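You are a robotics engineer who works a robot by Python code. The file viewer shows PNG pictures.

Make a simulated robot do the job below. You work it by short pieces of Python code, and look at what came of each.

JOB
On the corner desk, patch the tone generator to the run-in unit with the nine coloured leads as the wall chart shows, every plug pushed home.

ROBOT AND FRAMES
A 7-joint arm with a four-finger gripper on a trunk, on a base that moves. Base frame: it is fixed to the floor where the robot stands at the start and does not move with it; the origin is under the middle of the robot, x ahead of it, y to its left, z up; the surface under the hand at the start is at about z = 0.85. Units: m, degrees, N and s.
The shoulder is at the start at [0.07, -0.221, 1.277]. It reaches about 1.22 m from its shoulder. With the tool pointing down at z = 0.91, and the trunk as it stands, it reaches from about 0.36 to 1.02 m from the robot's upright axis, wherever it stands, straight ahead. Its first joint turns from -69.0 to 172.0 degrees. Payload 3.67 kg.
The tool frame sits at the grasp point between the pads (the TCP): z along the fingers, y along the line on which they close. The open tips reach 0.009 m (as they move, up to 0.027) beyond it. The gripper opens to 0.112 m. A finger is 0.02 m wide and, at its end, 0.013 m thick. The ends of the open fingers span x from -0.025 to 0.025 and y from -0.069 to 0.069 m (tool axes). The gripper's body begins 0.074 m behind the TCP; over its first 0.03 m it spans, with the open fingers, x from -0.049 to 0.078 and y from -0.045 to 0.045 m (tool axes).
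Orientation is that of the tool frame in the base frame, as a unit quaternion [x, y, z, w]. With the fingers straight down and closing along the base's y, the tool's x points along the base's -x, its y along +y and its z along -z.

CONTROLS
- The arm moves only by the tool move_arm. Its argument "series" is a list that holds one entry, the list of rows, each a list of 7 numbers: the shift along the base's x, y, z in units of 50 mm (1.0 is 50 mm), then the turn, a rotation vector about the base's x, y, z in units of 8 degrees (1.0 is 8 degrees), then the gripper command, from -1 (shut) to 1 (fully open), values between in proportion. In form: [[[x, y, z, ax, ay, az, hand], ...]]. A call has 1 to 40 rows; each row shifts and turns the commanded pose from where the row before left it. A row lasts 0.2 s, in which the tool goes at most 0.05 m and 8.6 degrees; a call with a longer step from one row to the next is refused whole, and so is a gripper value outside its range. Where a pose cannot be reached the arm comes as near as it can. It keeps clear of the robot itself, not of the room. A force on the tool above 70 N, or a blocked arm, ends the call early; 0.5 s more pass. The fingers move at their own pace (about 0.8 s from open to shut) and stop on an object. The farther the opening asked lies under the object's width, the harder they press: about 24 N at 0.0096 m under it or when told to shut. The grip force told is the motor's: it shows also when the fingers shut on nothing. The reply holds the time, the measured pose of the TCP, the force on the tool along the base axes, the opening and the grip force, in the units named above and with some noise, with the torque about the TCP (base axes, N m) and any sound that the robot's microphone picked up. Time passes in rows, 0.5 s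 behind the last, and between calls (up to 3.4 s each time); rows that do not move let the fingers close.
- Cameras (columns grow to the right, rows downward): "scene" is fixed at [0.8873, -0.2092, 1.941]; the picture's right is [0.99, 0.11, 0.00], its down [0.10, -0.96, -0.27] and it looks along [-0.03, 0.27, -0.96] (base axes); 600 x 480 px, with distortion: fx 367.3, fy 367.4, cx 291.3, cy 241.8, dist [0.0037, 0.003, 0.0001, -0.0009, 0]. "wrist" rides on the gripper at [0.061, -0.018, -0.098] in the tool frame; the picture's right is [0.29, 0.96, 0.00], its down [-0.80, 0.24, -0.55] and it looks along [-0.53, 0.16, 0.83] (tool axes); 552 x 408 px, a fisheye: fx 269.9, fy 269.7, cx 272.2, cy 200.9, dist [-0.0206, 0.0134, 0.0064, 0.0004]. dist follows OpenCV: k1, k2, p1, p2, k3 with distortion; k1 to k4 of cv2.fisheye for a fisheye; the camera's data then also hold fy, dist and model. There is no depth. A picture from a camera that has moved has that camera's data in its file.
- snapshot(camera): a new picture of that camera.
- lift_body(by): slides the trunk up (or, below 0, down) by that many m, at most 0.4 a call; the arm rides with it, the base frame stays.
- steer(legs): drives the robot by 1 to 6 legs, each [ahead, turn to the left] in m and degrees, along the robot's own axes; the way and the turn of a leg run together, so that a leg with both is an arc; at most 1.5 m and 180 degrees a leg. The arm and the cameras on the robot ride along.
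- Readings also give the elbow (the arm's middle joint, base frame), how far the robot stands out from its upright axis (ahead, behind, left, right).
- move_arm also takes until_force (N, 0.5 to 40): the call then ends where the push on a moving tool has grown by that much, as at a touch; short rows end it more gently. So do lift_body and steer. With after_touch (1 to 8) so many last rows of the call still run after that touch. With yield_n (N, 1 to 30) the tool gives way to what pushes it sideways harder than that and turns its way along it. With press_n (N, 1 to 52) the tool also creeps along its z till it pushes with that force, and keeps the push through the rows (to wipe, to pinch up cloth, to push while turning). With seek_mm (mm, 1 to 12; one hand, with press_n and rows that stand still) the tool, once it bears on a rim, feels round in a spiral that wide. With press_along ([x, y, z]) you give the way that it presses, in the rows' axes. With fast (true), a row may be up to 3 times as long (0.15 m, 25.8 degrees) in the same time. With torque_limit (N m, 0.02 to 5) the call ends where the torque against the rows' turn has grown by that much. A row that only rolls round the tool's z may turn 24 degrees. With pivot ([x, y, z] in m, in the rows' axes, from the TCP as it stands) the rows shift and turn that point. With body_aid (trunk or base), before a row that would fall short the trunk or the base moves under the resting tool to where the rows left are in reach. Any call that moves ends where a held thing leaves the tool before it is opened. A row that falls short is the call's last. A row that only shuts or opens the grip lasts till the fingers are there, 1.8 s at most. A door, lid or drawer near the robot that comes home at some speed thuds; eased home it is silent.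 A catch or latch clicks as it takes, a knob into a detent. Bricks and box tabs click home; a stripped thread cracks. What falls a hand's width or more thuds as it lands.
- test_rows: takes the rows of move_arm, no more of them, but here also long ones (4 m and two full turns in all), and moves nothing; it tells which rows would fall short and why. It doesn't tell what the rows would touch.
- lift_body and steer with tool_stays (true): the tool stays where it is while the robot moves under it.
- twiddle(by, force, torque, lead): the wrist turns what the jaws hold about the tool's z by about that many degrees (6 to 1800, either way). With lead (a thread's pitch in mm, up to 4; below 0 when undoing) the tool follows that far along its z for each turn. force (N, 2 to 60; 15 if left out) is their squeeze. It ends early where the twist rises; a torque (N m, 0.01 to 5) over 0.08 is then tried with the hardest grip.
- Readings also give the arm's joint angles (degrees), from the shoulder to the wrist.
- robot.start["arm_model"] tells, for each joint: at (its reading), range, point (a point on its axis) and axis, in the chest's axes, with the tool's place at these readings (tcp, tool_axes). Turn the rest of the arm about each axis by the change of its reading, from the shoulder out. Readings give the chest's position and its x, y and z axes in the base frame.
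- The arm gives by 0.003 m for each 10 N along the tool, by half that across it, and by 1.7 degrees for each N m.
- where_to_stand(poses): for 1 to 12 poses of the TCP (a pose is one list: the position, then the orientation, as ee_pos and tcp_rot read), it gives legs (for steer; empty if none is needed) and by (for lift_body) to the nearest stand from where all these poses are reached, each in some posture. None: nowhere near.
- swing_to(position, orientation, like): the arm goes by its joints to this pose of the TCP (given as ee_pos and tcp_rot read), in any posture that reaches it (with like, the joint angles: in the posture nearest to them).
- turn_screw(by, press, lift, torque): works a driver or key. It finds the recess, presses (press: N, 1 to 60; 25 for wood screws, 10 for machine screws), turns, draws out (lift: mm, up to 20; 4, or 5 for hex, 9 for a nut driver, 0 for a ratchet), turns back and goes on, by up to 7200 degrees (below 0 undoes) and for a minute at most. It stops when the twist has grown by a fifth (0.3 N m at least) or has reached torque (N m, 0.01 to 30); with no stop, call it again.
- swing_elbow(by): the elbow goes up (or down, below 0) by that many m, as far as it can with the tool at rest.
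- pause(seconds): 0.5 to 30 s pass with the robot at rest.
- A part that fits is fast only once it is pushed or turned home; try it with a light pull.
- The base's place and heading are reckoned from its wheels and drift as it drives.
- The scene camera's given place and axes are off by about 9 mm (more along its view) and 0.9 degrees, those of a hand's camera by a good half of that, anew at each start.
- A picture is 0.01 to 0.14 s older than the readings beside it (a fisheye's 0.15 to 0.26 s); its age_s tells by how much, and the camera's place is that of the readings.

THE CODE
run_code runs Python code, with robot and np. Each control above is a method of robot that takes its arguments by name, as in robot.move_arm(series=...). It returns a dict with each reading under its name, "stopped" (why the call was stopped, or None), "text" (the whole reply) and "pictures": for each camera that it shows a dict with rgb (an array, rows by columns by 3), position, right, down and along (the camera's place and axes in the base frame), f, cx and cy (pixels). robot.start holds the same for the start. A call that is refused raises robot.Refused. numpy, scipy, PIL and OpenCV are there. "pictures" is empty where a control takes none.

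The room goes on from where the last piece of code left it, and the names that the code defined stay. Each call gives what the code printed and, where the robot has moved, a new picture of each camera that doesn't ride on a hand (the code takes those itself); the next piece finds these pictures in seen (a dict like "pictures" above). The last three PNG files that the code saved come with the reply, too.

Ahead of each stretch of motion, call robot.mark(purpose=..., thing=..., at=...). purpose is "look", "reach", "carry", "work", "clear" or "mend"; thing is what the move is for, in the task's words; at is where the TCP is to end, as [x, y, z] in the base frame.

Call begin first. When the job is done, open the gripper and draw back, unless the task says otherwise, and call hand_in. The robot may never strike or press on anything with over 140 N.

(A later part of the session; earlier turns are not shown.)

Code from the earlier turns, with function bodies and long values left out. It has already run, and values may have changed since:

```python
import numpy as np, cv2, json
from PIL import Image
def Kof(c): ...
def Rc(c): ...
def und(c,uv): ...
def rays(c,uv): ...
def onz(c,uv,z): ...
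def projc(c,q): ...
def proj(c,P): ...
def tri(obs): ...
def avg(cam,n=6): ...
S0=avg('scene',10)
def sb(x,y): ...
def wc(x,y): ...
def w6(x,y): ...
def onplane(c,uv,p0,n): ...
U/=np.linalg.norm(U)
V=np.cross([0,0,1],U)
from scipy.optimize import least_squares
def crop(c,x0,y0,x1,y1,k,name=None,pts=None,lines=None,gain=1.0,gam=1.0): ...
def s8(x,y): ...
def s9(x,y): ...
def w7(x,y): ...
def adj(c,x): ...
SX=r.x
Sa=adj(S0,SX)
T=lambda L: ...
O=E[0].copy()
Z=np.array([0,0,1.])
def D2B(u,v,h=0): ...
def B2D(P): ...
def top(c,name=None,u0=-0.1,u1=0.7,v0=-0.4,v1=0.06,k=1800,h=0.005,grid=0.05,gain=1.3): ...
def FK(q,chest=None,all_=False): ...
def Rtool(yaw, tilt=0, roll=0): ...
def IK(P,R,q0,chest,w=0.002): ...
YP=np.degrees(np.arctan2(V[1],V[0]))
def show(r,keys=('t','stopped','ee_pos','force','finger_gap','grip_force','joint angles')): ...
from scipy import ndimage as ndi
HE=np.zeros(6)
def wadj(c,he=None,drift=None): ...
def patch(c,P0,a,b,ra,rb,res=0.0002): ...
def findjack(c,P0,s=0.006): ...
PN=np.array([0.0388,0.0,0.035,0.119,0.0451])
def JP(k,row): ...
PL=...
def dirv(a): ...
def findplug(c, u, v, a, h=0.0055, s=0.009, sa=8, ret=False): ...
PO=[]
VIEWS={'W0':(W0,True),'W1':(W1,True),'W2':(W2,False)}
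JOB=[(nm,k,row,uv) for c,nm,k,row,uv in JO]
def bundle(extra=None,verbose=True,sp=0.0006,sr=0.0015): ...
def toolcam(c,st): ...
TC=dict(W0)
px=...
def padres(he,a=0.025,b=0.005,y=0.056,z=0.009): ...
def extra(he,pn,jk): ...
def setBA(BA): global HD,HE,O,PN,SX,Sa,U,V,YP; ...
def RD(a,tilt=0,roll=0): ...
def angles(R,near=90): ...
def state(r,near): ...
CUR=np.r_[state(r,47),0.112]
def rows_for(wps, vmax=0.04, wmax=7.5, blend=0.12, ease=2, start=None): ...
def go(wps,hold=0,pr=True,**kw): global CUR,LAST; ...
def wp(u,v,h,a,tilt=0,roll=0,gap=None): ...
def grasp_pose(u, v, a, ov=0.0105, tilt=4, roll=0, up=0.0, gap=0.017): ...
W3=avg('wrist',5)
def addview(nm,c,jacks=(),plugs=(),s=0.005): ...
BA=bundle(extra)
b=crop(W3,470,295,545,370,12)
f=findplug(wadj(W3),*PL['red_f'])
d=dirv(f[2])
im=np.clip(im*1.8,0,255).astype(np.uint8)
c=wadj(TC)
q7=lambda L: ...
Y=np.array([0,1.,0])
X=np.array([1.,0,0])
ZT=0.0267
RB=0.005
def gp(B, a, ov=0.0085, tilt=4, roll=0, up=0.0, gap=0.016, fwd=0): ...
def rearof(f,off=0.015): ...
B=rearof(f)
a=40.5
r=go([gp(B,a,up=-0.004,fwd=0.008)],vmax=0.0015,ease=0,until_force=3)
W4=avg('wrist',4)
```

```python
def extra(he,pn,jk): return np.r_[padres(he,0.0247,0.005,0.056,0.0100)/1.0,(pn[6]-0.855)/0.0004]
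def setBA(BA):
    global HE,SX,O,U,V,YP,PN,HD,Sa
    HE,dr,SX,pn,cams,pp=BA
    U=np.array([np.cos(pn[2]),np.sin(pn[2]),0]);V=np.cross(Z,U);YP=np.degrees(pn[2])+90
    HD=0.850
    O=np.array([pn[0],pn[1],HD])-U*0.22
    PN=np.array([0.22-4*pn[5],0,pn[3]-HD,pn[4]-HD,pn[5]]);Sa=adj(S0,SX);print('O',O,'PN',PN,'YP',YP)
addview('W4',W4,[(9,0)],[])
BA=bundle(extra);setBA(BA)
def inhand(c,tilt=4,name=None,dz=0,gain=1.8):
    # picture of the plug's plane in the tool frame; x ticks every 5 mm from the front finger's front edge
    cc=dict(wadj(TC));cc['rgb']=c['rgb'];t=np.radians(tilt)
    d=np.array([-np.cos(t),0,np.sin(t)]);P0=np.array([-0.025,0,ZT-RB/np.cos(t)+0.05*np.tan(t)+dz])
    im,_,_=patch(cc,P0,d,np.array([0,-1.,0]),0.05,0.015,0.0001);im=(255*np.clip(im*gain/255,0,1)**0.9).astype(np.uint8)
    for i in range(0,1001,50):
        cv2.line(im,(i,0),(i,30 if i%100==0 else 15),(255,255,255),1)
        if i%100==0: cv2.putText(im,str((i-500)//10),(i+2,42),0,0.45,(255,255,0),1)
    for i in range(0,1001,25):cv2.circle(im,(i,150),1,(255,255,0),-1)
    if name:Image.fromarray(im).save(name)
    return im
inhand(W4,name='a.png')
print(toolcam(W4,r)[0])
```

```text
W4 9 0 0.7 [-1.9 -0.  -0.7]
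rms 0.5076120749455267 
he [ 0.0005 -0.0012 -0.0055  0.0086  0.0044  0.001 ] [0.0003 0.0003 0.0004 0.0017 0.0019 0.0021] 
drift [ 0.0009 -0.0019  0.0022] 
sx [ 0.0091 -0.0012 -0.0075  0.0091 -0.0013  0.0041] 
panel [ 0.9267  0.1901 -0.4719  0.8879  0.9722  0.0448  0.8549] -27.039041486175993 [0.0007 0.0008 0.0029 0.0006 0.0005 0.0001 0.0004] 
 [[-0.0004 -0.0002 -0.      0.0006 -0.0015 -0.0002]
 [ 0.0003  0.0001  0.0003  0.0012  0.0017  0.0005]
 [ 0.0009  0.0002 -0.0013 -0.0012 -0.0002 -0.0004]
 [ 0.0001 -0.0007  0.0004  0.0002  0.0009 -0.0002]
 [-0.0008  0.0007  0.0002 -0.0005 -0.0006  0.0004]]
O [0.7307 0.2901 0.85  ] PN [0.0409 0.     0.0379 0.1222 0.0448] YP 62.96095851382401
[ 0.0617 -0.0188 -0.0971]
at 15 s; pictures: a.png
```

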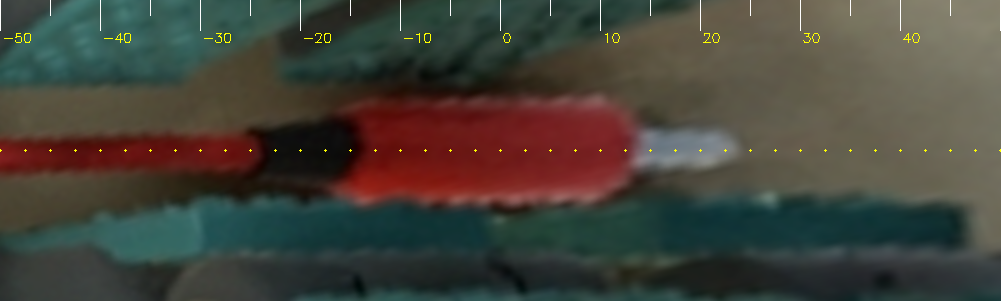

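```python
def sh(d=(0,0,0),base=None,**kw):
    w=(CUR if base is None else base).copy();w[:3]+=d
    for k,i in dict(a=3,tilt=4,roll=5,gap=6).items():
        if k in kw:w[i]=kw[k]
    return w
b0=sh(-dirv(40.5)*0.0082,a=40.5,tilt=4,roll=0)
r=go([sh(Z*0.0006-dirv(40.5)*0.001),sh(Z*0.0006,b0),sh(-Z*0.0013,b0)],vmax=0.004,ease=1,blend=0)
r=robot.move_arm(series=[[[0,0,0,0,0,0,-1]]]);CUR[6]=0;print(r['text'])
W5=avg('wrist',4);crop(W5,150,80,400,330,4,'a.png',gain=1.5);inhand(W5,name='b.png')
```

```text
t 15.5 stop None uvh [ 0.4294 -0.0663  0.0287] err [ 0.5  0.8  1.3 -0.   0.4 -0.1] F [-0.4  0.1  0.8] T [ 0.   -0.02 -0.02] gap 0.0156 0.0 q [101   6  46  68 -62 -53  36] {"joints allow a turn about the tool's z of": [180.0, -210.0]}
t: 16.0
ee_pos: [1.0824, 0.0351, 0.8781]
tcp_rot: [-0.118, 0.992, 0.004, 0.036]
force: [-0.8, -0.1, 1.7]
mean force: [0.02, -0.1, 2.17]
ft_torque: [-0.04, 0.05, -0.02]
finger_gap: 0.0097
grip_force: 23.7
joint angles: [100.8, 6.3, 45.8, 67.7, -62.3, -53.2, 36.0]
elbow: [0.7679, -0.2507, 1.3461]
joints allow a turn about the tool's z of: [180.0, -210.0]
trunk travel left (down, up): [-0.722, 0.118]
robot x, y, heading: [0.1803, 0.0023, -0.1]
stands out: [0.952, 0.28, 0.3, 0.348]
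chest position: [0.1821, -0.0014, 1.2732]
chest axes: [[1.0, 0.0013, -0.0001], [-0.0013, 1.0, 0.0002], [0.0001, -0.0002, 1.0]]
at 16 s; pictures: scene, a.png, b.png
```

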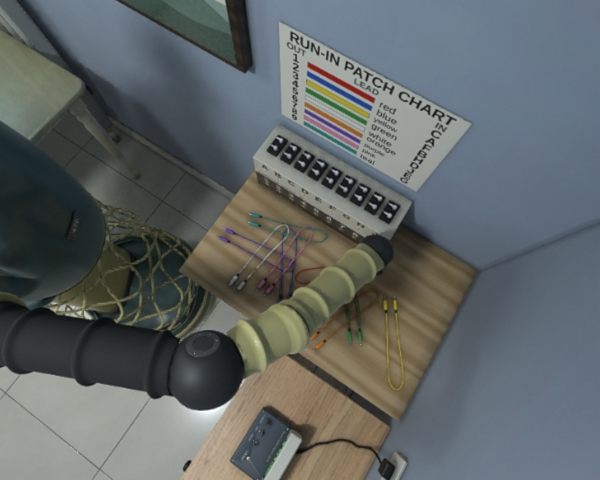

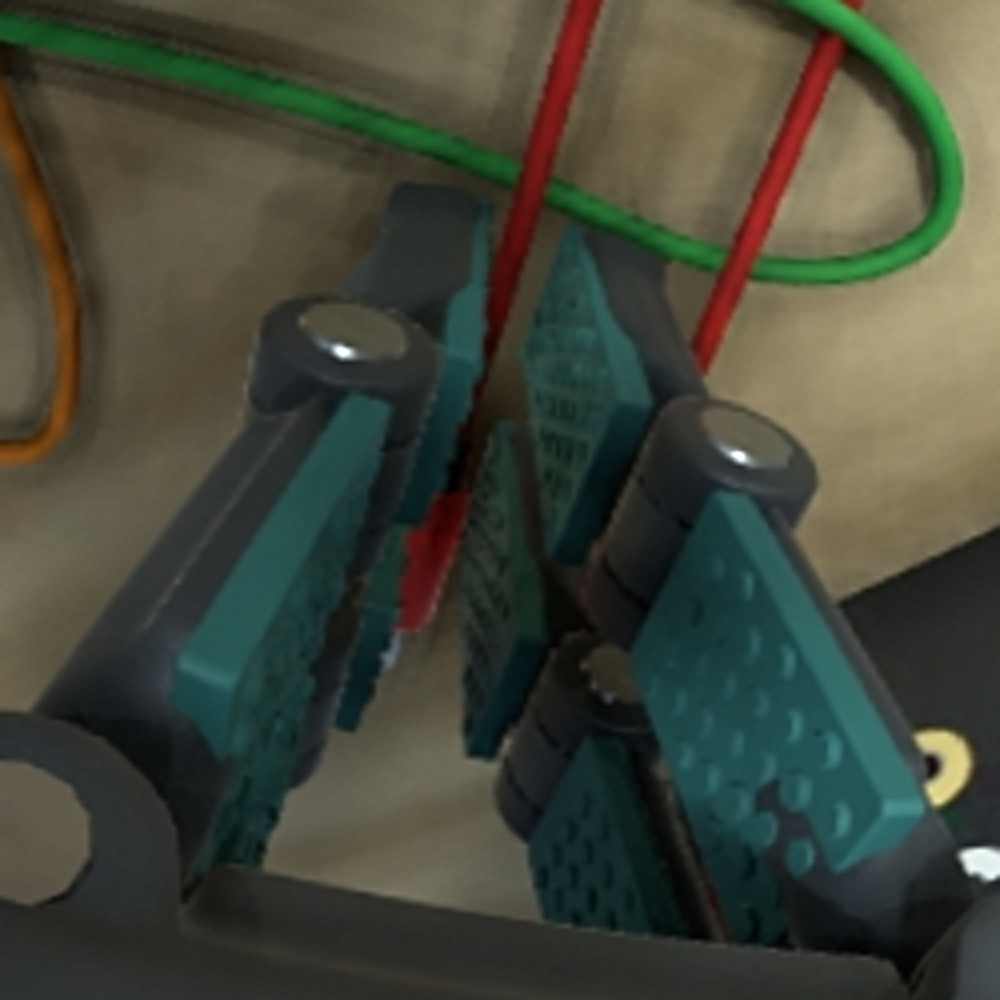

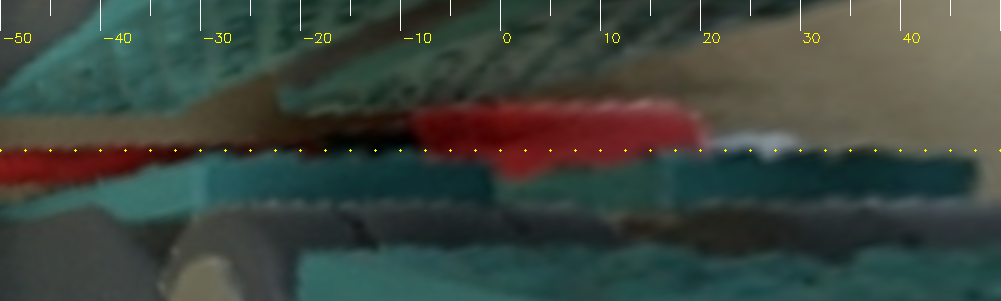

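```python
def tiptool(xt,tilt,dz=0,y=0):
    t=np.radians(tilt);return np.array([-0.025,y,ZT-0.0003-RB/np.cos(t)+0.05*max(np.tan(t),0)+dz])+np.array([-np.cos(t),0,np.sin(t)])*xt
def ip(J,off,tilt,tip,du=0,dh=0,gap=0.0,a=90):
    return np.r_[J+U*du+Z*dh-V*off-RD(a,tilt)@tip,a,tilt,0,gap]
TIP=tiptool(0.0312,4);print(TIP)
J=JP(1,0);pre=ip(J,0.024,5,TIP);print(B2D(pre[:3]))
robot.mark(purpose='carry',thing='red lead',at=ip(J,-0.014,5,TIP)[:3].tolist())
r=go([sh(Z*0.02-dirv(40.5)*0.006),wp(0.39,-0.095,0.075,50,4),wp(0.10,-0.10,0.075,88,5),pre],vmax=0.03,hold=1)
W6=avg('wrist',5);crop(W6,0,0,552,408,2,'a.png',gain=1.3);inhand(W6,name='b.png')
top(wadj(W6),'c.png',-0.02,0.2,-0.2,0.02,4000,RB,0.02)
```

```text
[-0.0561  0.      0.0271]
[ 0.0409 -0.0823  0.06  ]
t 19.8 stop None uvh [ 0.0397 -0.082   0.0616] err [-1.2  0.3  1.6 -0.1  0.3 -0.1] F [0.3 0.  0.4] T [ 0.   -0.03  0.03] gap 0.0097 23.6 q [114  -3  50 110 -81 -41  39] {"joints allow a turn about the tool's z of": [150.0, -210.0]}
at 20 s; pictures: scene, a.png, b.png, c.png
```

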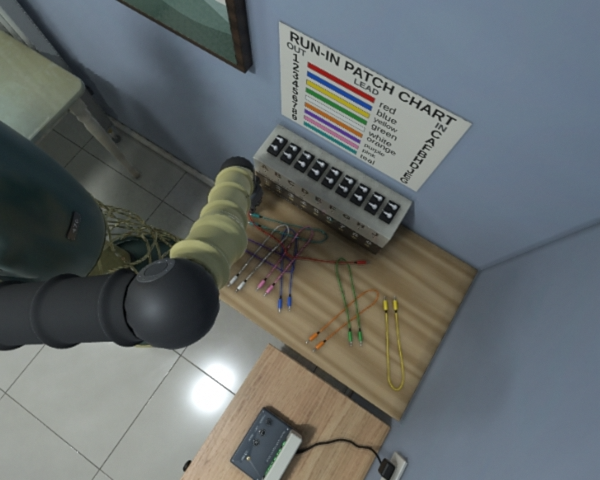

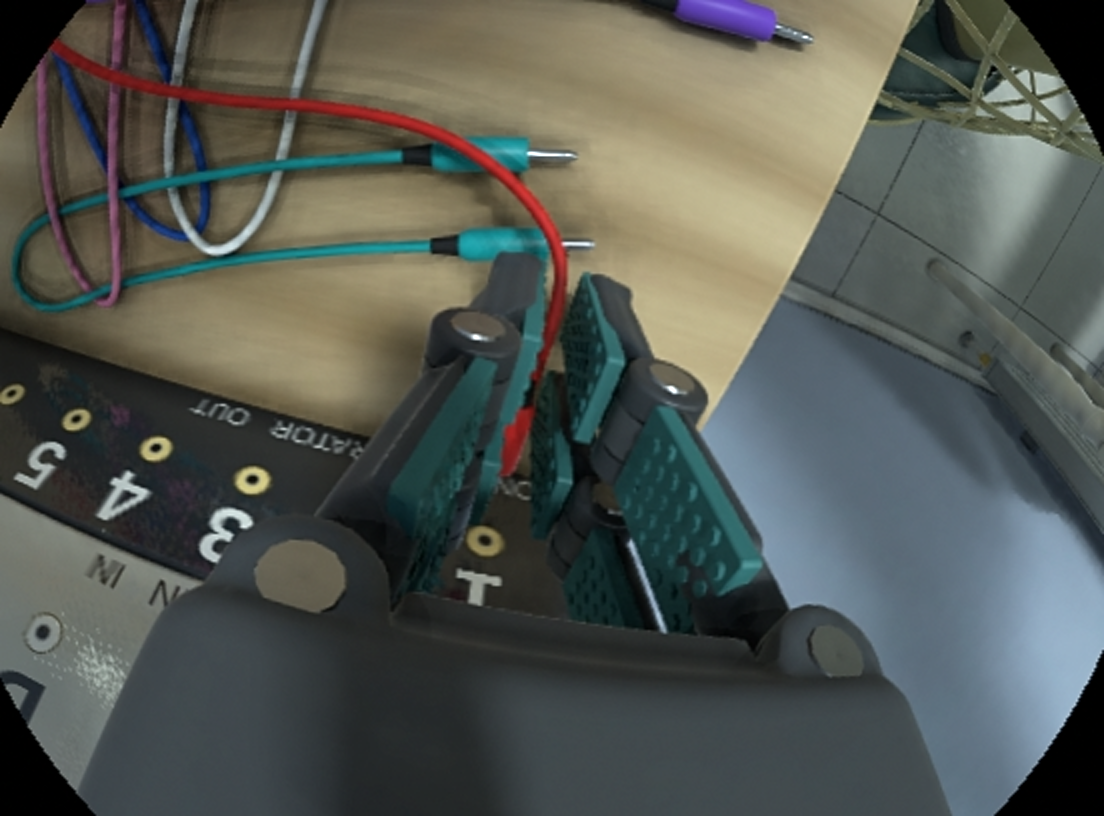

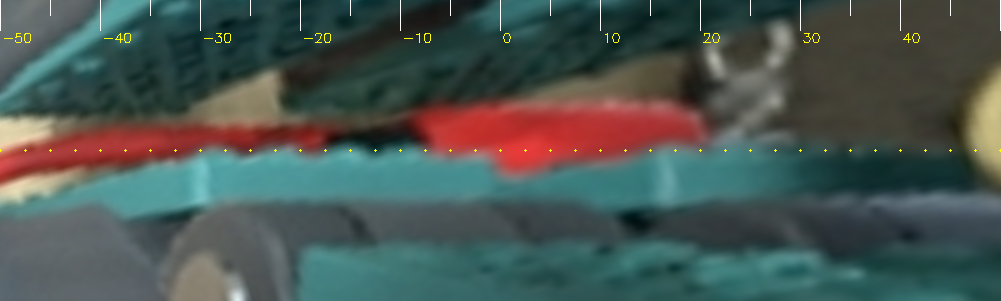

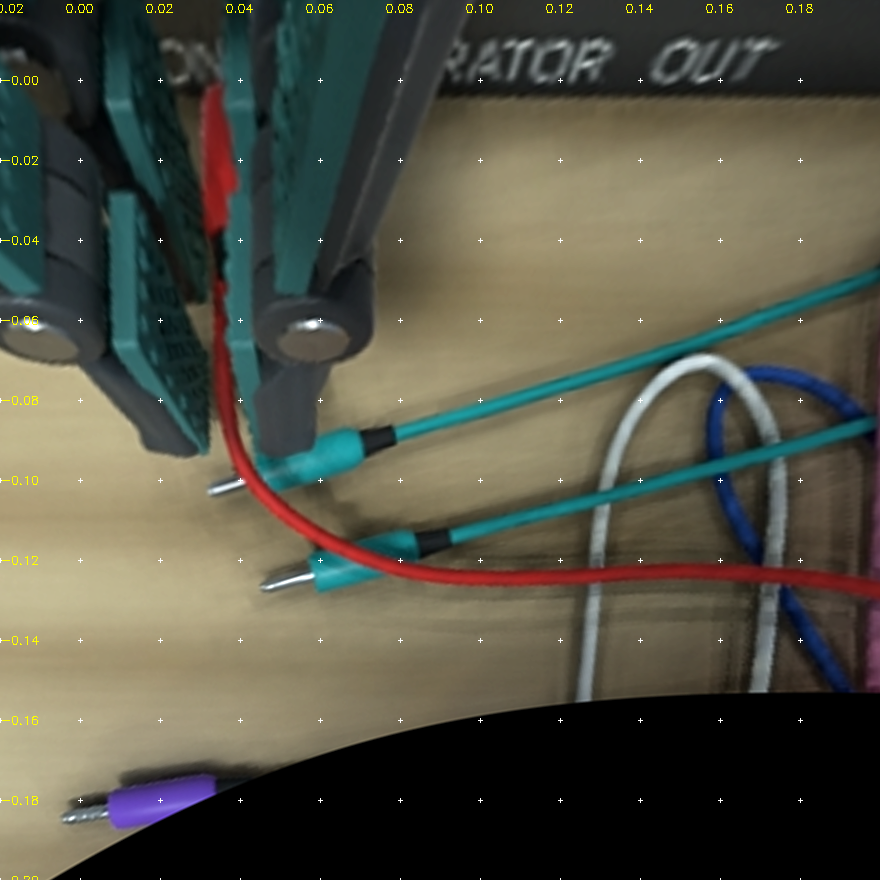

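```python
def findjack(c,P0,s=0.005):
    im,xx,yy=patch(c,P0,U,-Z,s+0.0075,s+0.0075)
    g=im[...,:2].mean(2);k=np.arange(-0.0074,0.00741,0.0002);r=np.hypot(*np.meshgrid(k,k))
    lowrow=P0[2]<0.93
    t=np.where(r<0.0021,0.0,np.where(r<0.0057,1.0,0.2 if lowrow else 0.8)).astype(np.float32);t=ndi.gaussian_filter(t,3)
    m=cv2.matchTemplate(g,t,cv2.TM_CCOEFF_NORMED,mask=(r<0.0072).astype(np.float32));m=np.nan_to_num(m);j,i=np.unravel_index(m.argmax(),m.shape);n=len(k)//2
    P=P0+xx[j+n,i+n]*U-yy[j+n,i+n]*Z
    return proj(c,P)[0],m.max(),P,im
addview('W6',W6,[(1,0),(3,0),(4,0),(5,0),(6,0),(4,1)],['teal_f','purple_n'])
PO=[p for p in PO if p[0] not in('W3','W6')]
BA=bundle(extra);setBA(BA)
def jacktool(c,st,k,row):
    ca=wadj(c);uv,sc,P,im=findjack(ca,JP(k,row));cc=wadj(TC)
    q=(P-ca['position'])@Rc(ca);return cc['position']+Rc(cc)@q,P,sc,im
Jt,P,sc,im=jacktool(W6,r,1,0);print(Jt,B2D(P),sc,B2D(JP(1,0)))
Rm=RD(*CUR[3:6]);print('jack - tip (u,v,h) mm',(Rm@(Jt-TIP))@np.c_[U,V,Z]*1000)
print('by kinematics',(JP(1,0)-(np.array(r['ee_pos'])+Rm@TIP))@np.c_[U,V,Z]*1000,toolcam(W6,r)[0])
crop(W6,215,180,295,300,10,'a.png',gain=1.6,pts=proj(wadj(TC),[TIP,Jt]))
```

```text
W6 1 0 0.82 [-3.1  0.   0.1]
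W6 3 0 0.84 [-4.1  0.   0.1]
W6 4 0 0.84 [-4.9 -0.   0.1]
W6 5 0 0.79 [-5.1  0.   0.1]
W6 6 0 0.61 [-5.1  0.  -0.1]
W6 4 1 0.89 [-4.7 -0.  -0.7]
teal_f [ -0.0124  -0.0017 -20.5382] 0.24
purple_n [-0.0023  0.0048  4.4173] 0.64
rms 0.54035407057073 
he [ 0.0008 -0.0012 -0.0061  0.0084  0.0032  0.0021] [0.0003 0.0003 0.0004 0.0014 0.0015 0.0015] 
drift [-0.0005 -0.0006  0.0025] 
sx [ 0.0086 -0.0012 -0.0047  0.0095 -0.0006  0.0029] 
panel [ 0.9262  0.1919 -0.4739  0.8874  0.9722  0.045   0.8546] -27.151872498487013 [0.0005 0.0006 0.0021 0.0005 0.0005 0.0001 0.0004] 
 [[-0.0002 -0.0001 -0.0001  0.0004 -0.0007 -0.0003]
 [ 0.0001  0.0001  0.0001  0.0016  0.0014  0.0008]
 [ 0.0017  0.0002 -0.0015 -0.001   0.0007 -0.0001]
 [ 0.0006 -0.0006  0.0006  0.0004  0.0002 -0.0003]
 [-0.0005  0.0005  0.0001 -0.0004 -0.0004  0.0003]
 [-0.001  -0.0002 -0.0008 -0.0004 -0.0006  0.0001]]
O [0.7304 0.2923 0.85  ] PN [0.04   0.     0.0374 0.1222 0.045 ] YP 62.84812750151299
[-0.0811  0.0036  0.0298] [0.0389 0.     0.0371] 0.786633 [ 0.04   -0.      0.0374]
jack - tip (u,v,h) mm [-3.5665 25.0865 -0.5883]
by kinematics [-1.08   25.4234 -2.141 ] [ 0.0607 -0.0189 -0.0954]
at 20 s; pictures: a.png
```

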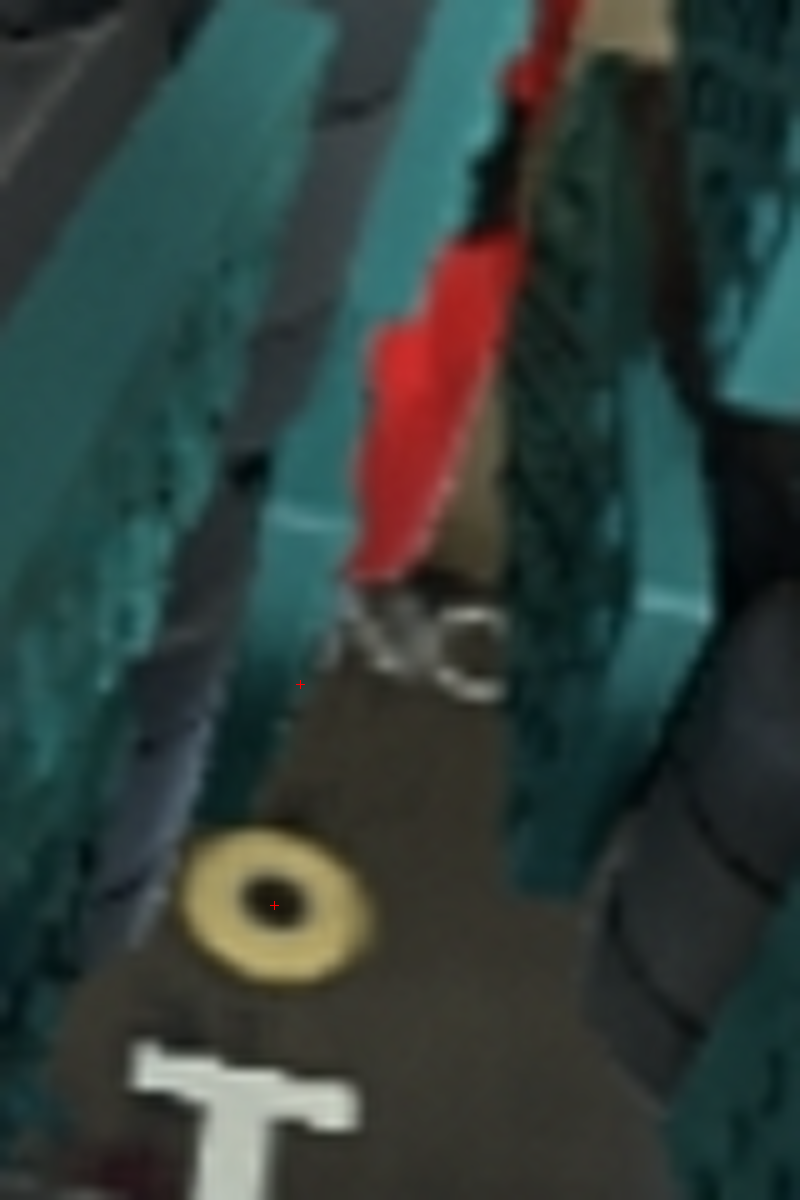

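```python
def localize(c,cands=None,pr=True,minsc=0.72):
    ca=wadj(c);obs=[]
    for row in(0,1):
        for k in range(1,10):
            if cands is not None and (k,row) not in cands: continue
            if (k,row) in FILLED: continue
            uv=proj(ca,JP(k,row))[0]
            if not(12<uv[0]<540 and 12<uv[1]<335) or np.linalg.norm(JP(k,row)-ca['position'])>0.33: continue
            uv,sc,P,im=findjack(ca,JP(k,row),0.006)
            if sc>minsc: obs.append((k,row,uv,sc))
    Pj=np.array([JP(k,row) for k,row,_,_ in obs]);uv=np.array([o[2] for o in obs])
    f=lambda x:np.r_[((proj(wadj(c,HE+x),Pj)-uv)/0.3).ravel(),x[:3]/0.0012,x[3:]/0.002]
    s=least_squares(f,np.zeros(6),x_scale=.001,loss='soft_l1');cb=wadj(c,HE+s.x);cc=wadj(TC)
    Rt=Rc(cb)@Rc(cc).T;Pt=cb['position']-Rt@cc['position']
    if pr:print('jacks',[(k,row,round(float(sc),2)) for k,row,_,sc in obs],'res',(s.fun[:-6]*0.3).round(1),'x',s.x.round(4))
    return Pt,Rt,obs,cb
FILLED=set()
Pt,Rt,obs,cb=localize(W6);e=(J-(Pt+Rt@TIP));J=JP(1,0);e=J-(Pt+Rt@TIP);print(e@np.c_[U,V,Z]*1000,angles(Rt),(Pt-CUR[:3])@np.c_[U,V,Z]*1000)
```

```text
jacks [(1, 0, 0.79), (3, 0, 0.8), (4, 0, 0.81), (5, 0, 0.79), (4, 1, 0.88)] res [ 0.1 -0.  -0.1  0.1 -0.1  0.1 -0.1 -0.2  0.1 -0. ] x [-0.0008 -0.0001 -0.0011  0.0004 -0.0012  0.    ]
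[-3.6599 25.6117 -0.9202] (np.float64(89.95124716631345), np.float64(5.284866117534135), np.float64(-0.3210048315967004)) [ 1.2013 -0.0061  0.1259]
at 20 s; pictures: none, as the robot has not moved
```

```python
robot.mark(purpose='work',thing='red lead',at=(CUR[:3]+e+V*0.014).tolist())
C0=sh(e-Z*(-0.0002))   # pose with the pin's tip at the panel
r=go([sh(-V*0.010,C0),sh(-V*0.004,C0)],vmax=0.008,ease=1)
r=go([sh(V*0.016,C0)],vmax=0.002,ease=0,until_force=4)
print('depth',(CUR[:3]-C0[:3])@np.c_[U,V,Z]*1000,r['text'])
W7=avg('wrist',4);crop(W7,215,180,295,300,8,'a.png',gain=1.6);inhand(W7,name='b.png')
Pt,Rt,obs,cb=localize(W7);print((Pt+Rt@TIP-J)@np.c_[U,V,Z]*1000)
```

```text
t 21.0 stop None uvh [ 0.0389 -0.0625  0.0587] err [ 0.2 -0.1 -0.5 -0.   0.2 -0.1] F [-0.4 -0.4  0.4] T [-0.01 -0.    0.05] gap 0.0097 24.0 q [113  -4  51 107 -80 -42  38] {"joints allow a turn about the tool's z of": [150.0, -210.0]}
t 22.1 stop stopped in row 3: the force on the tool changed by as much as was asked; the commanded pose now lies on the row's line, as far along as the tool got uvh [ 0.0403 -0.0601  0.0585] err [  1.6 -17.7  -0.7   0.1   0.2  -0.1] F [-0.2 -1.1 -0.4] T [-0.02  0.01  0.04] gap 0.0099 24.0 q [113  -4  51 107 -79 -42  37] {"joints allow a turn about the tool's z of": [150.0, -210.0], 'stopped in row 3': "the force on the tool changed by as much as was asked; the commanded pose now lies on the row's line, as far along as the tool got"}
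depth [ 1.5851 -1.713  -0.7456] t: 22.1
ee_pos: [0.7388, 0.2205, 0.9085]
tcp_rot: [-0.522, 0.852, 0.023, 0.039]
force: [-0.7, -0.9, -0.4]
ft_torque: [-0.01, 0.02, 0.04]
finger_gap: 0.0099
grip_force: 24.0
joint angles: [112.6, -4.4, 51.1, 106.9, -79.2, -42.4, 37.4]
elbow: [0.7389, -0.1531, 1.4546]
joints allow a turn about the tool's z of: [150.0, -210.0]
trunk travel left (down, up): [-0.724, 0.116]
robot x, y, heading: [0.1803, 0.0023, -0.1]
stands out: [0.645, 0.28, 0.3, 0.3]
chest position: [0.1816, -0.0006, 1.2754]
chest axes: [[1.0, 0.0014, -0.0001], [-0.0014, 1.0, 0.0003], [0.0001, -0.0003, 1.0]]
stopped in row 3: the force on the tool changed by as much as was asked; the commanded pose now lies on the row's line, as far along as the tool got
jacks [(3, 0, 0.78), (4, 0, 0.77), (5, 0, 0.76), (3, 1, 0.83)] res [-0.1  0.2 -0.  -0.  -0.2 -0.1  0.2 -0.1] x [-0.0008  0.0002 -0.0001  0.0004 -0.0017  0.    ]
[-0.2009 -1.4797 -0.5291]
at 22 s; pictures: scene, a.png, b.png
```

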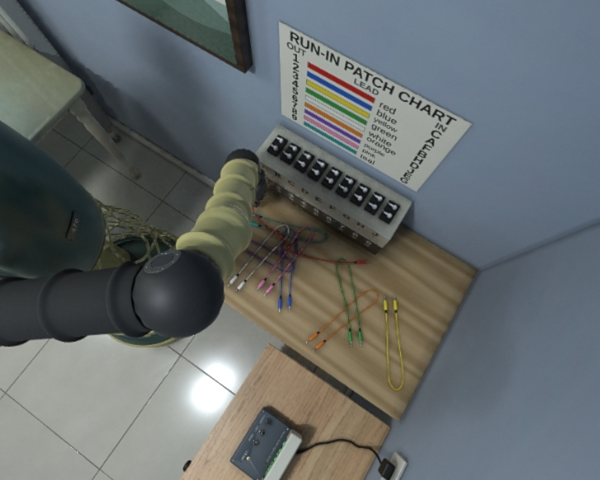

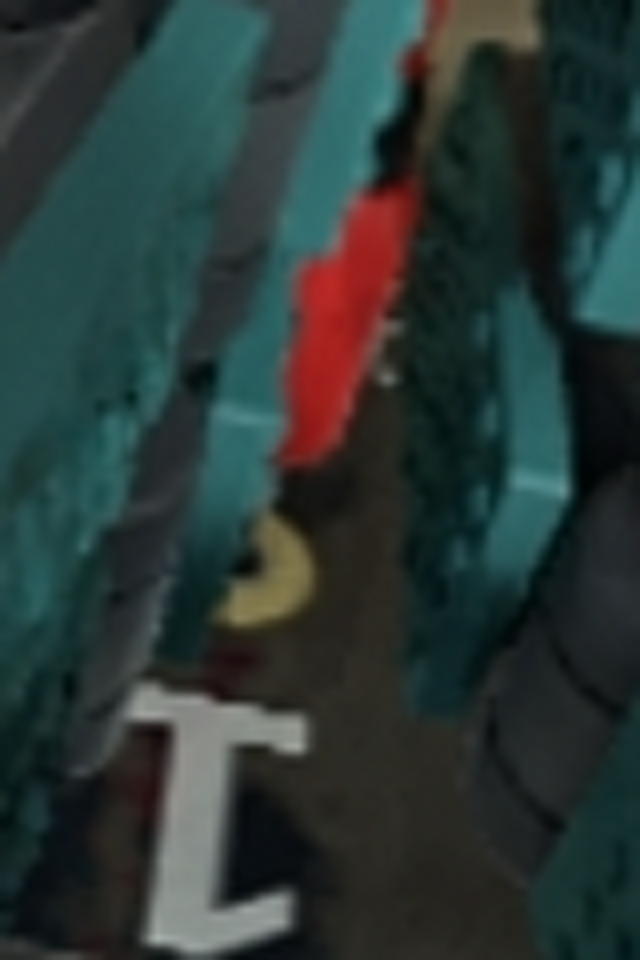

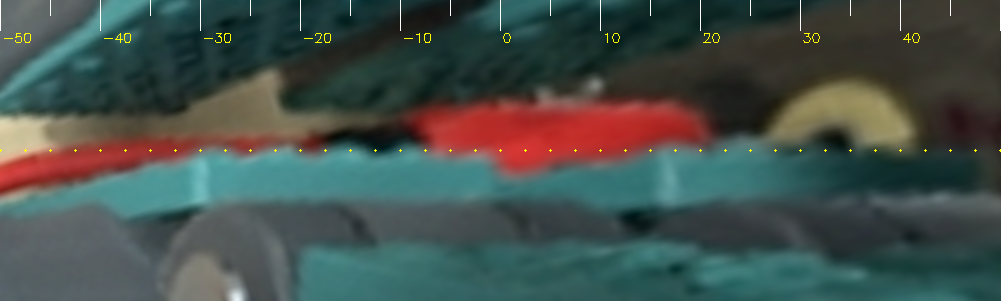

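```python
CUR=sh(-V*0.0015,C0)
C1=sh(Z*0.0020-V*0.0015,C0)
r=go([sh(-V*0.0015+Z*0.0005),sh(-V*0.0012,C1)],vmax=0.002,ease=0,blend=0)
r=go([sh(V*0.016,C1)],vmax=0.002,ease=0,until_force=4)
print('depth',(CUR[:3]-C1[:3])@np.c_[U,V,Z]*1000)
W8=avg('wrist',4);crop(W8,215,180,295,300,8,'a.png',gain=1.6);inhand(W8,name='b.png')
Pt,Rt,obs,cb=localize(W8);print((Pt+Rt@TIP-J)@np.c_[U,V,Z]*1000)
```

```text
t 22.9 stop None uvh [ 0.039  -0.0635  0.0616] err [ 0.3 -2.4  0.4  0.1  0.2  0. ] F [0.6 0.1 0.2] T [0.01 0.02 0.  ] gap 0.0099 23.7 q [113  -4  51 107 -79 -42  38] {"joints allow a turn about the tool's z of": [150.0, -210.0]}
t 24.1 stop stopped in row 4: the force on the tool changed by as much as was asked; the commanded pose now lies on the row's line, as far along as the tool got uvh [ 0.0402 -0.0593  0.0602] err [  1.5 -15.5  -1.    0.1   0.2   0. ] F [ 0.2 -1.6  0.5] T [ 0.03 -0.01 -0.01] gap 0.0099 24.4 q [113  -4  51 107 -79 -42  37] {"joints allow a turn about the tool's z of": [150.0, -210.0], 'stopped in row 4': "the force on the tool changed by as much as was asked; the commanded pose now lies on the row's line, as far along as the tool got"}
depth [ 1.5326  0.5467 -1.0456]
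jacks [(3, 0, 0.77), (4, 0, 0.75), (5, 0, 0.74), (3, 1, 0.87)] res [-0.1  0.2 -0.  -0.  -0.2 -0.1  0.3 -0. ] x [ 0.001   0.0014  0.0011  0.0004 -0.0008 -0.0004]
[-0.0446  0.0835  1.2249]
at 24 s; pictures: scene, a.png, b.png
```

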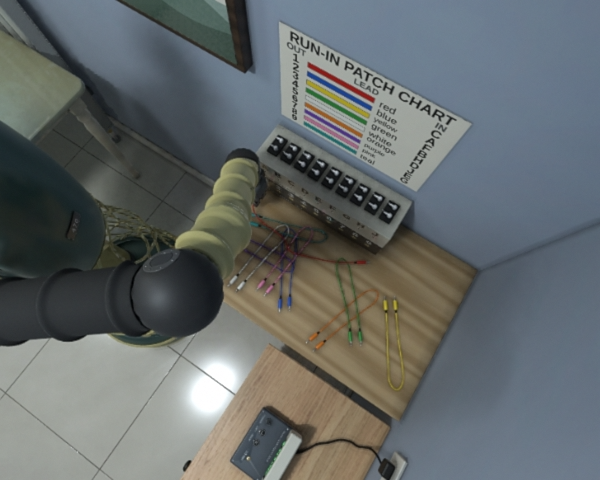

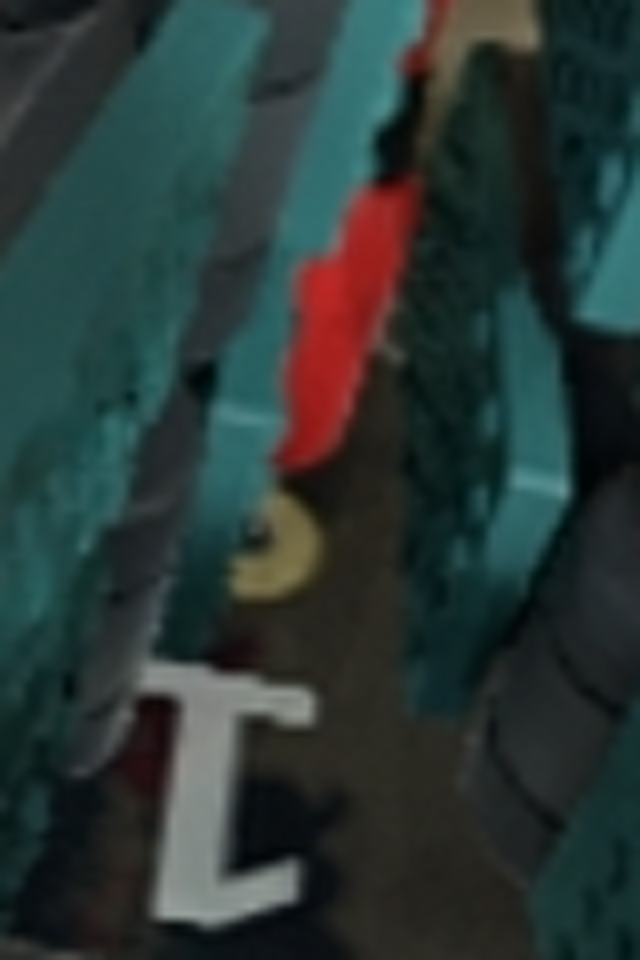

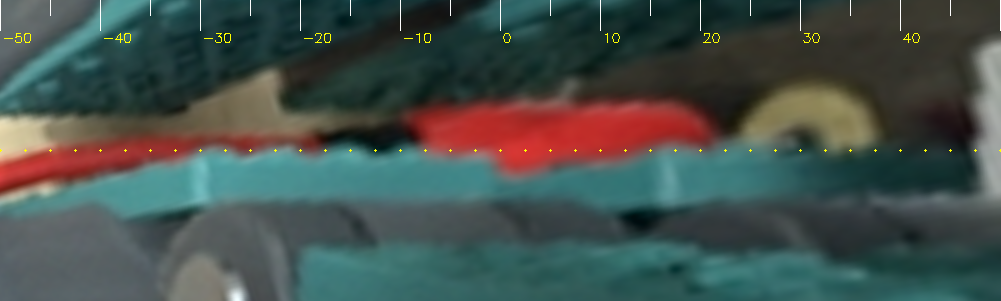

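```python
W8=avg('wrist',12)
ims=[crop(c,236,195,276,262,13,gain=2.2,gam=.8) for c in(W6,W7,W8)]
Image.fromarray(np.hstack(ims)).save('a.png')
```

```text
at 24 s; pictures: a.png
```

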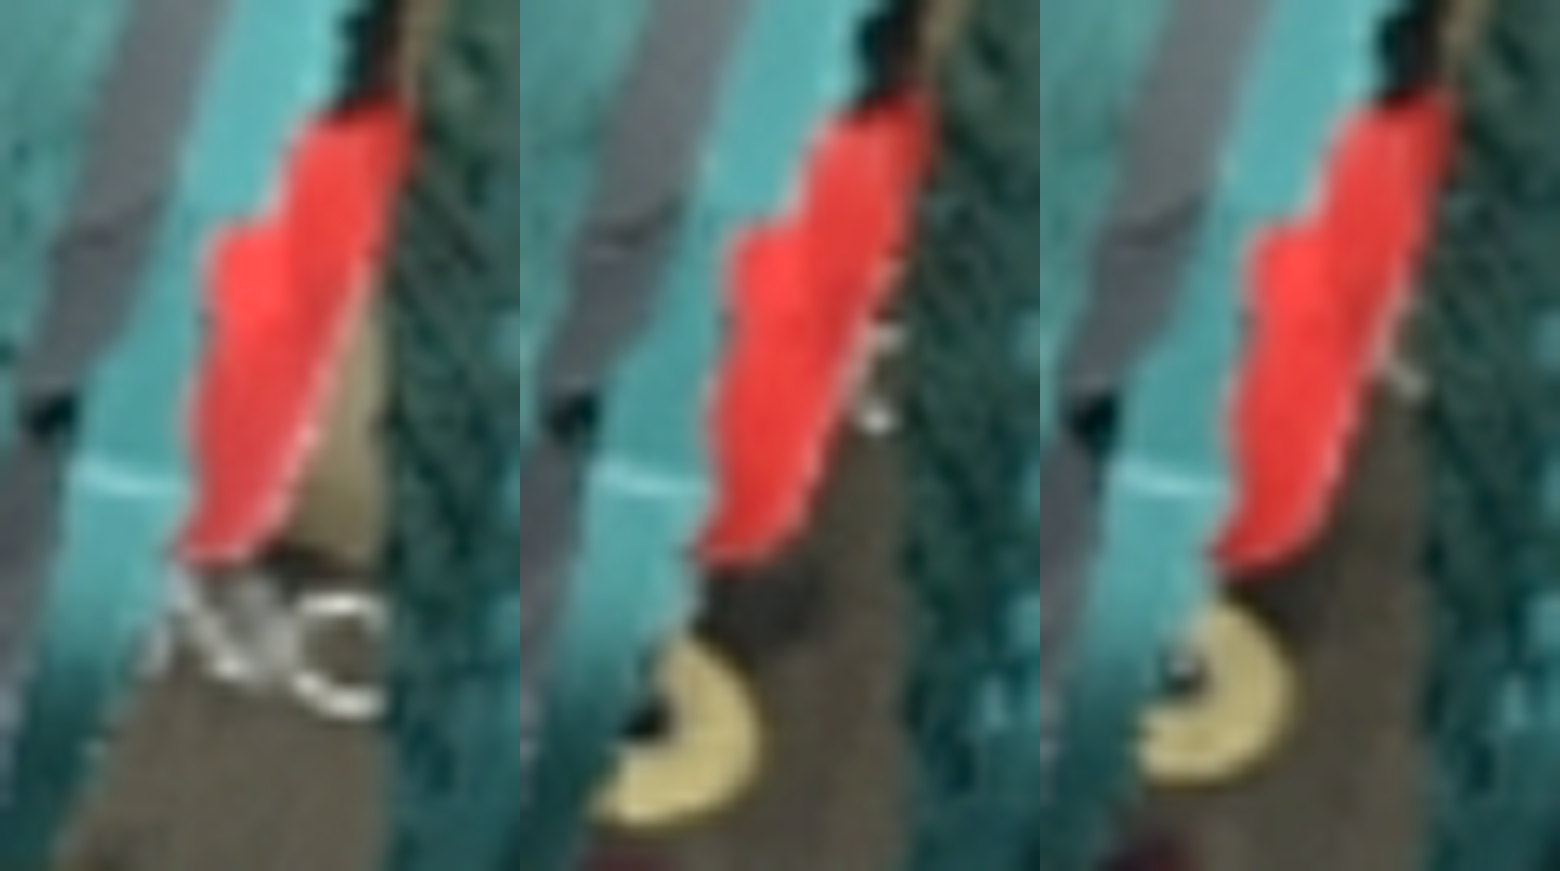

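```python
CUR=sh(V*0.0005,C1)
C2=sh(Z*0.0004,C1)
r=go([sh(V*0.0015,C2),sh(V*0.0165,C2)],vmax=0.0015,ease=0,blend=0,until_force=9)
print('depth',(CUR[:3]-C1[:3])@np.c_[U,V,Z]*1000,r['text'])
W9=avg('wrist',6);ims=[crop(c,236,195,276,262,13,gain=2.2,gam=.8) for c in(W8,W9)]
Image.fromarray(np.hstack(ims)).save('a.png');inhand(W9,name='b.png')
Pt,Rt,obs,cb=localize(W9);print((Pt+Rt@TIP-J)@np.c_[U,V,Z]*1000)
```

```text
t 26.4 stop stopped in row 9: the force on the tool changed by as much as was asked; the commanded pose now lies on the row's line, as far along as the tool got uvh [ 0.039  -0.0509  0.0619] err [ 0.4 -7.6  0.3  0.   0.1 -0. ] F [ 0.3 -0.8  0.6] T [ 0.01  0.02 -0.03] gap 0.0099 23.6 q [113  -5  51 106 -78 -43  36] {"joints allow a turn about the tool's z of": [150.0, -210.0], 'stopped in row 9': "the force on the tool changed by as much as was asked; the commanded pose now lies on the row's line, as far along as the tool got"}
depth [0.3732 8.9429 0.6544] t: 26.4
ee_pos: [0.7419, 0.2292, 0.9119]
tcp_rot: [-0.521, 0.852, 0.023, 0.038]
force: [-0.1, -0.9, 0.6]
ft_torque: [0.02, 0.01, -0.03]
finger_gap: 0.0099
grip_force: 23.6
joint angles: [112.6, -5.1, 51.4, 105.6, -77.7, -42.8, 36.4]
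elbow: [0.7366, -0.1494, 1.4512]
joints allow a turn about the tool's z of: [150.0, -210.0]
trunk travel left (down, up): [-0.724, 0.116]
robot x, y, heading: [0.1803, 0.0023, -0.1]
stands out: [0.646, 0.28, 0.3, 0.3]
chest position: [0.1817, -0.0005, 1.2754]
chest axes: [[1.0, 0.0016, -0.0001], [-0.0016, 1.0, 0.0003], [0.0001, -0.0003, 1.0]]
stopped in row 9: the force on the tool changed by as much as was asked; the commanded pose now lies on the row's line, as far along as the tool got
jacks [(3, 0, 0.75), (4, 0, 0.75), (5, 0, 0.73), (3, 1, 0.86)] res [-0.   0.2 -0.   0.   0.  -0.1 -0.  -0.1] x [-0.0013  0.0004  0.001  -0.0007  0.0001  0.0004]
[-0.3908  8.1373  1.6616]
at 26 s; pictures: scene, a.png, b.png
```

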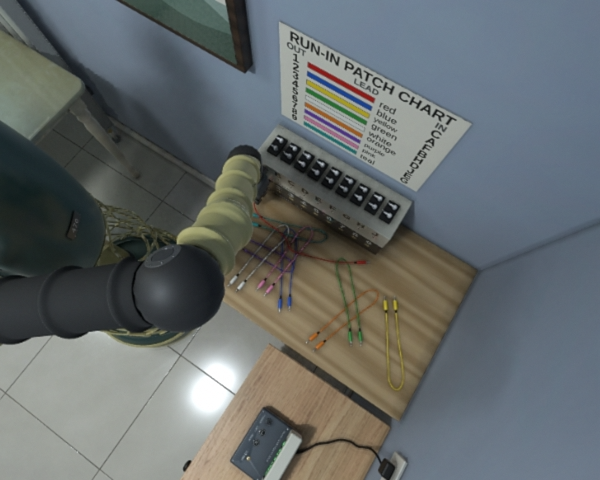

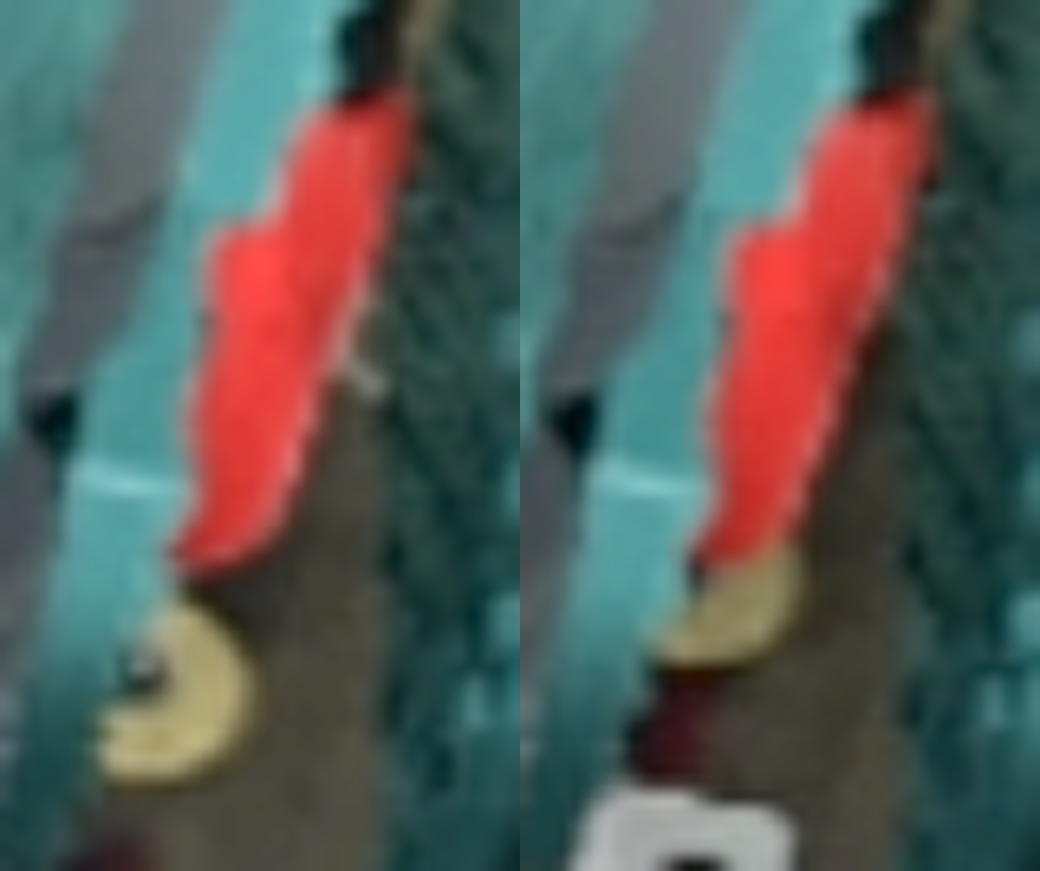

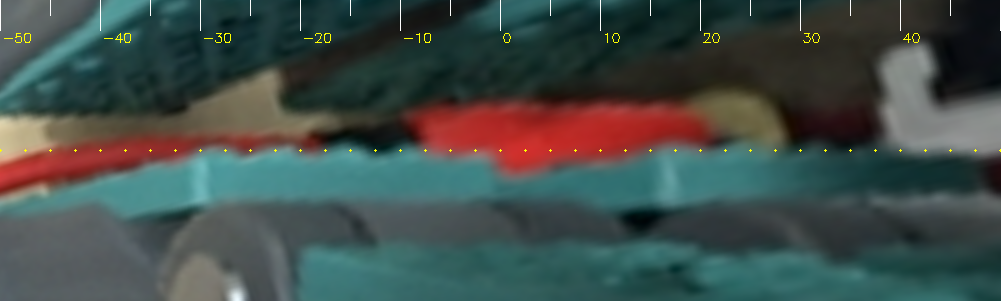

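```python
CUR=sh(V*0.0085,C2)
r=go([sh(V*0.0115,C2)],vmax=0.001,ease=0,hold=2)
print(r['text'])
W10=avg('wrist',6);inhand(W10,name='b.png')
Pt,Rt,obs,cb=localize(W10);print((Pt+Rt@TIP-J)@np.c_[U,V,Z]*1000)
```

```text
t 27.5 stop None uvh [ 0.0394 -0.0507  0.0622] err [ 0.7 -2.4  0.6  0.  -0.4 -0.1] F [-1.7 -9.3  0.5] T [-0.14  0.04  0.07] gap 0.0099 24.0 q [112  -5  52 105 -77 -43  36] {'mean force': [-5.15, -6.6, 0.7], "joints allow a turn about the tool's z of": [150.0, -210.0]}
t: 27.5
ee_pos: [0.7423, 0.2292, 0.9122]
tcp_rot: [-0.521, 0.852, 0.02, 0.035]
force: [-5.8, -7.5, 0.5]
mean force: [-5.15, -6.6, 0.7]
ft_torque: [-0.11, 0.1, 0.07]
finger_gap: 0.0099
grip_force: 24.0
joint angles: [112.5, -5.2, 51.5, 105.3, -77.3, -43.2, 35.8]
elbow: [0.7361, -0.146, 1.4518]
joints allow a turn about the tool's z of: [150.0, -210.0]
trunk travel left (down, up): [-0.724, 0.116]
robot x, y, heading: [0.1802, 0.0023, -0.1]
stands out: [0.646, 0.28, 0.3, 0.3]
chest position: [0.1812, -0.0, 1.2752]
chest axes: [[1.0, 0.001, 0.0001], [-0.001, 1.0, 0.0006], [-0.0001, -0.0006, 1.0]]
jacks [(3, 0, 0.75), (4, 0, 0.74), (5, 0, 0.74), (3, 1, 0.88)] res [-0.   0.1  0.   0.1 -0.1 -0.   0.1 -0.1] x [-0.0001  0.001   0.0012 -0.0003 -0.0003 -0.0005]
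[-0.4226  8.0461  1.8548]
at 28 s; pictures: scene, b.png
```

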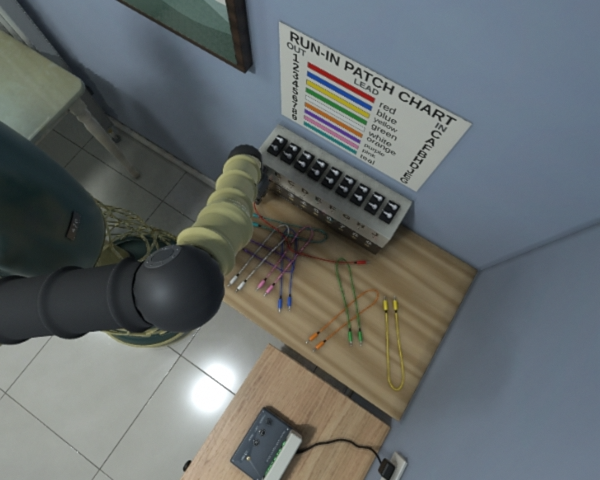

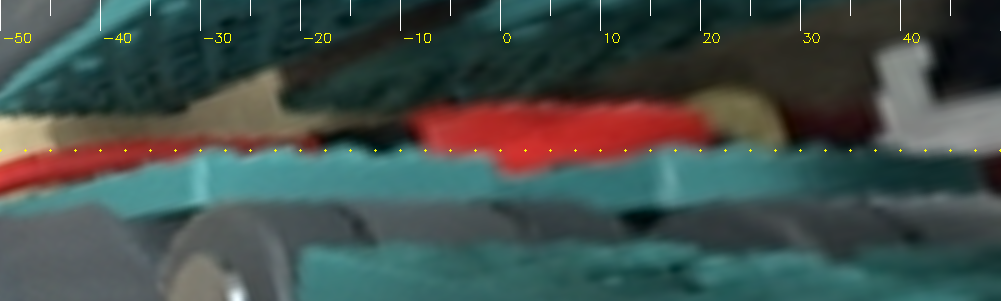

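```python
GRIPPT=tiptool(-0.004,4)
def piv(w,tilt,pt=None):
    pt=GRIPPT if pt is None else pt
    w=w.copy();P=w[:3]+RD(*w[3:6])@pt;w[4]=tilt;w[:3]=P-RD(*w[3:6])@pt;return w
r=go([piv(sh(V*0.0155,C2),5.7)],vmax=0.001,ease=0,hold=2)
print(r['text'])
W11=avg('wrist',6);inhand(W11,name='b.png')
Pt,Rt,obs,cb=localize(W11);print((Pt+Rt@TIP-J)@np.c_[U,V,Z]*1000,angles(Rt))
```

```text
t 28.8 stop None uvh [ 0.0402 -0.0468  0.0613] err [ 1.5 -2.1 -0.1  0.1 -0.4 -0.3] F [-0.8 -8.5  0.2] T [-0.2   0.02  0.02] gap 0.0099 24.2 q [113  -6  51 105 -78 -43  36] {'mean force': [-4.55, -7.35, 0.23], "joints allow a turn about the tool's z of": [150.0, -210.0], 'heard': 'snap'}
t: 28.8
ee_pos: [0.7448, 0.2324, 0.9113]
tcp_rot: [-0.522, 0.852, 0.022, 0.041]
force: [-4.6, -7.2, 0.2]
mean force: [-4.55, -7.35, 0.23]
ft_torque: [-0.17, 0.11, 0.02]
finger_gap: 0.0099
grip_force: 24.2
joint angles: [112.7, -5.5, 51.3, 105.2, -77.8, -42.6, 36.3]
elbow: [0.736, -0.1434, 1.4538]
joints allow a turn about the tool's z of: [150.0, -210.0]
trunk travel left (down, up): [-0.724, 0.116]
robot x, y, heading: [0.1803, 0.0023, -0.1]
stands out: [0.646, 0.28, 0.3, 0.3]
chest position: [0.1813, 0.0001, 1.2752]
chest axes: [[1.0, 0.0013, 0.0001], [-0.0013, 1.0, 0.0006], [-0.0001, -0.0006, 1.0]]
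heard: snap
jacks [(2, 0, 0.78), (3, 0, 0.8), (4, 0, 0.79), (5, 0, 0.78), (3, 1, 0.88)] res [ 0.8  0.5 -0.2 -0.  -0.1  0.  -0.2 -0.   0.1 -0.3] x [ 0.     -0.0003 -0.0005 -0.0001 -0.0014  0.0004]
[-0.3654 11.8997  1.9234] (np.float64(89.9054616737991), np.float64(5.31628889385806), np.float64(-0.4111154767027256))
at 29 s; pictures: scene, b.png
```

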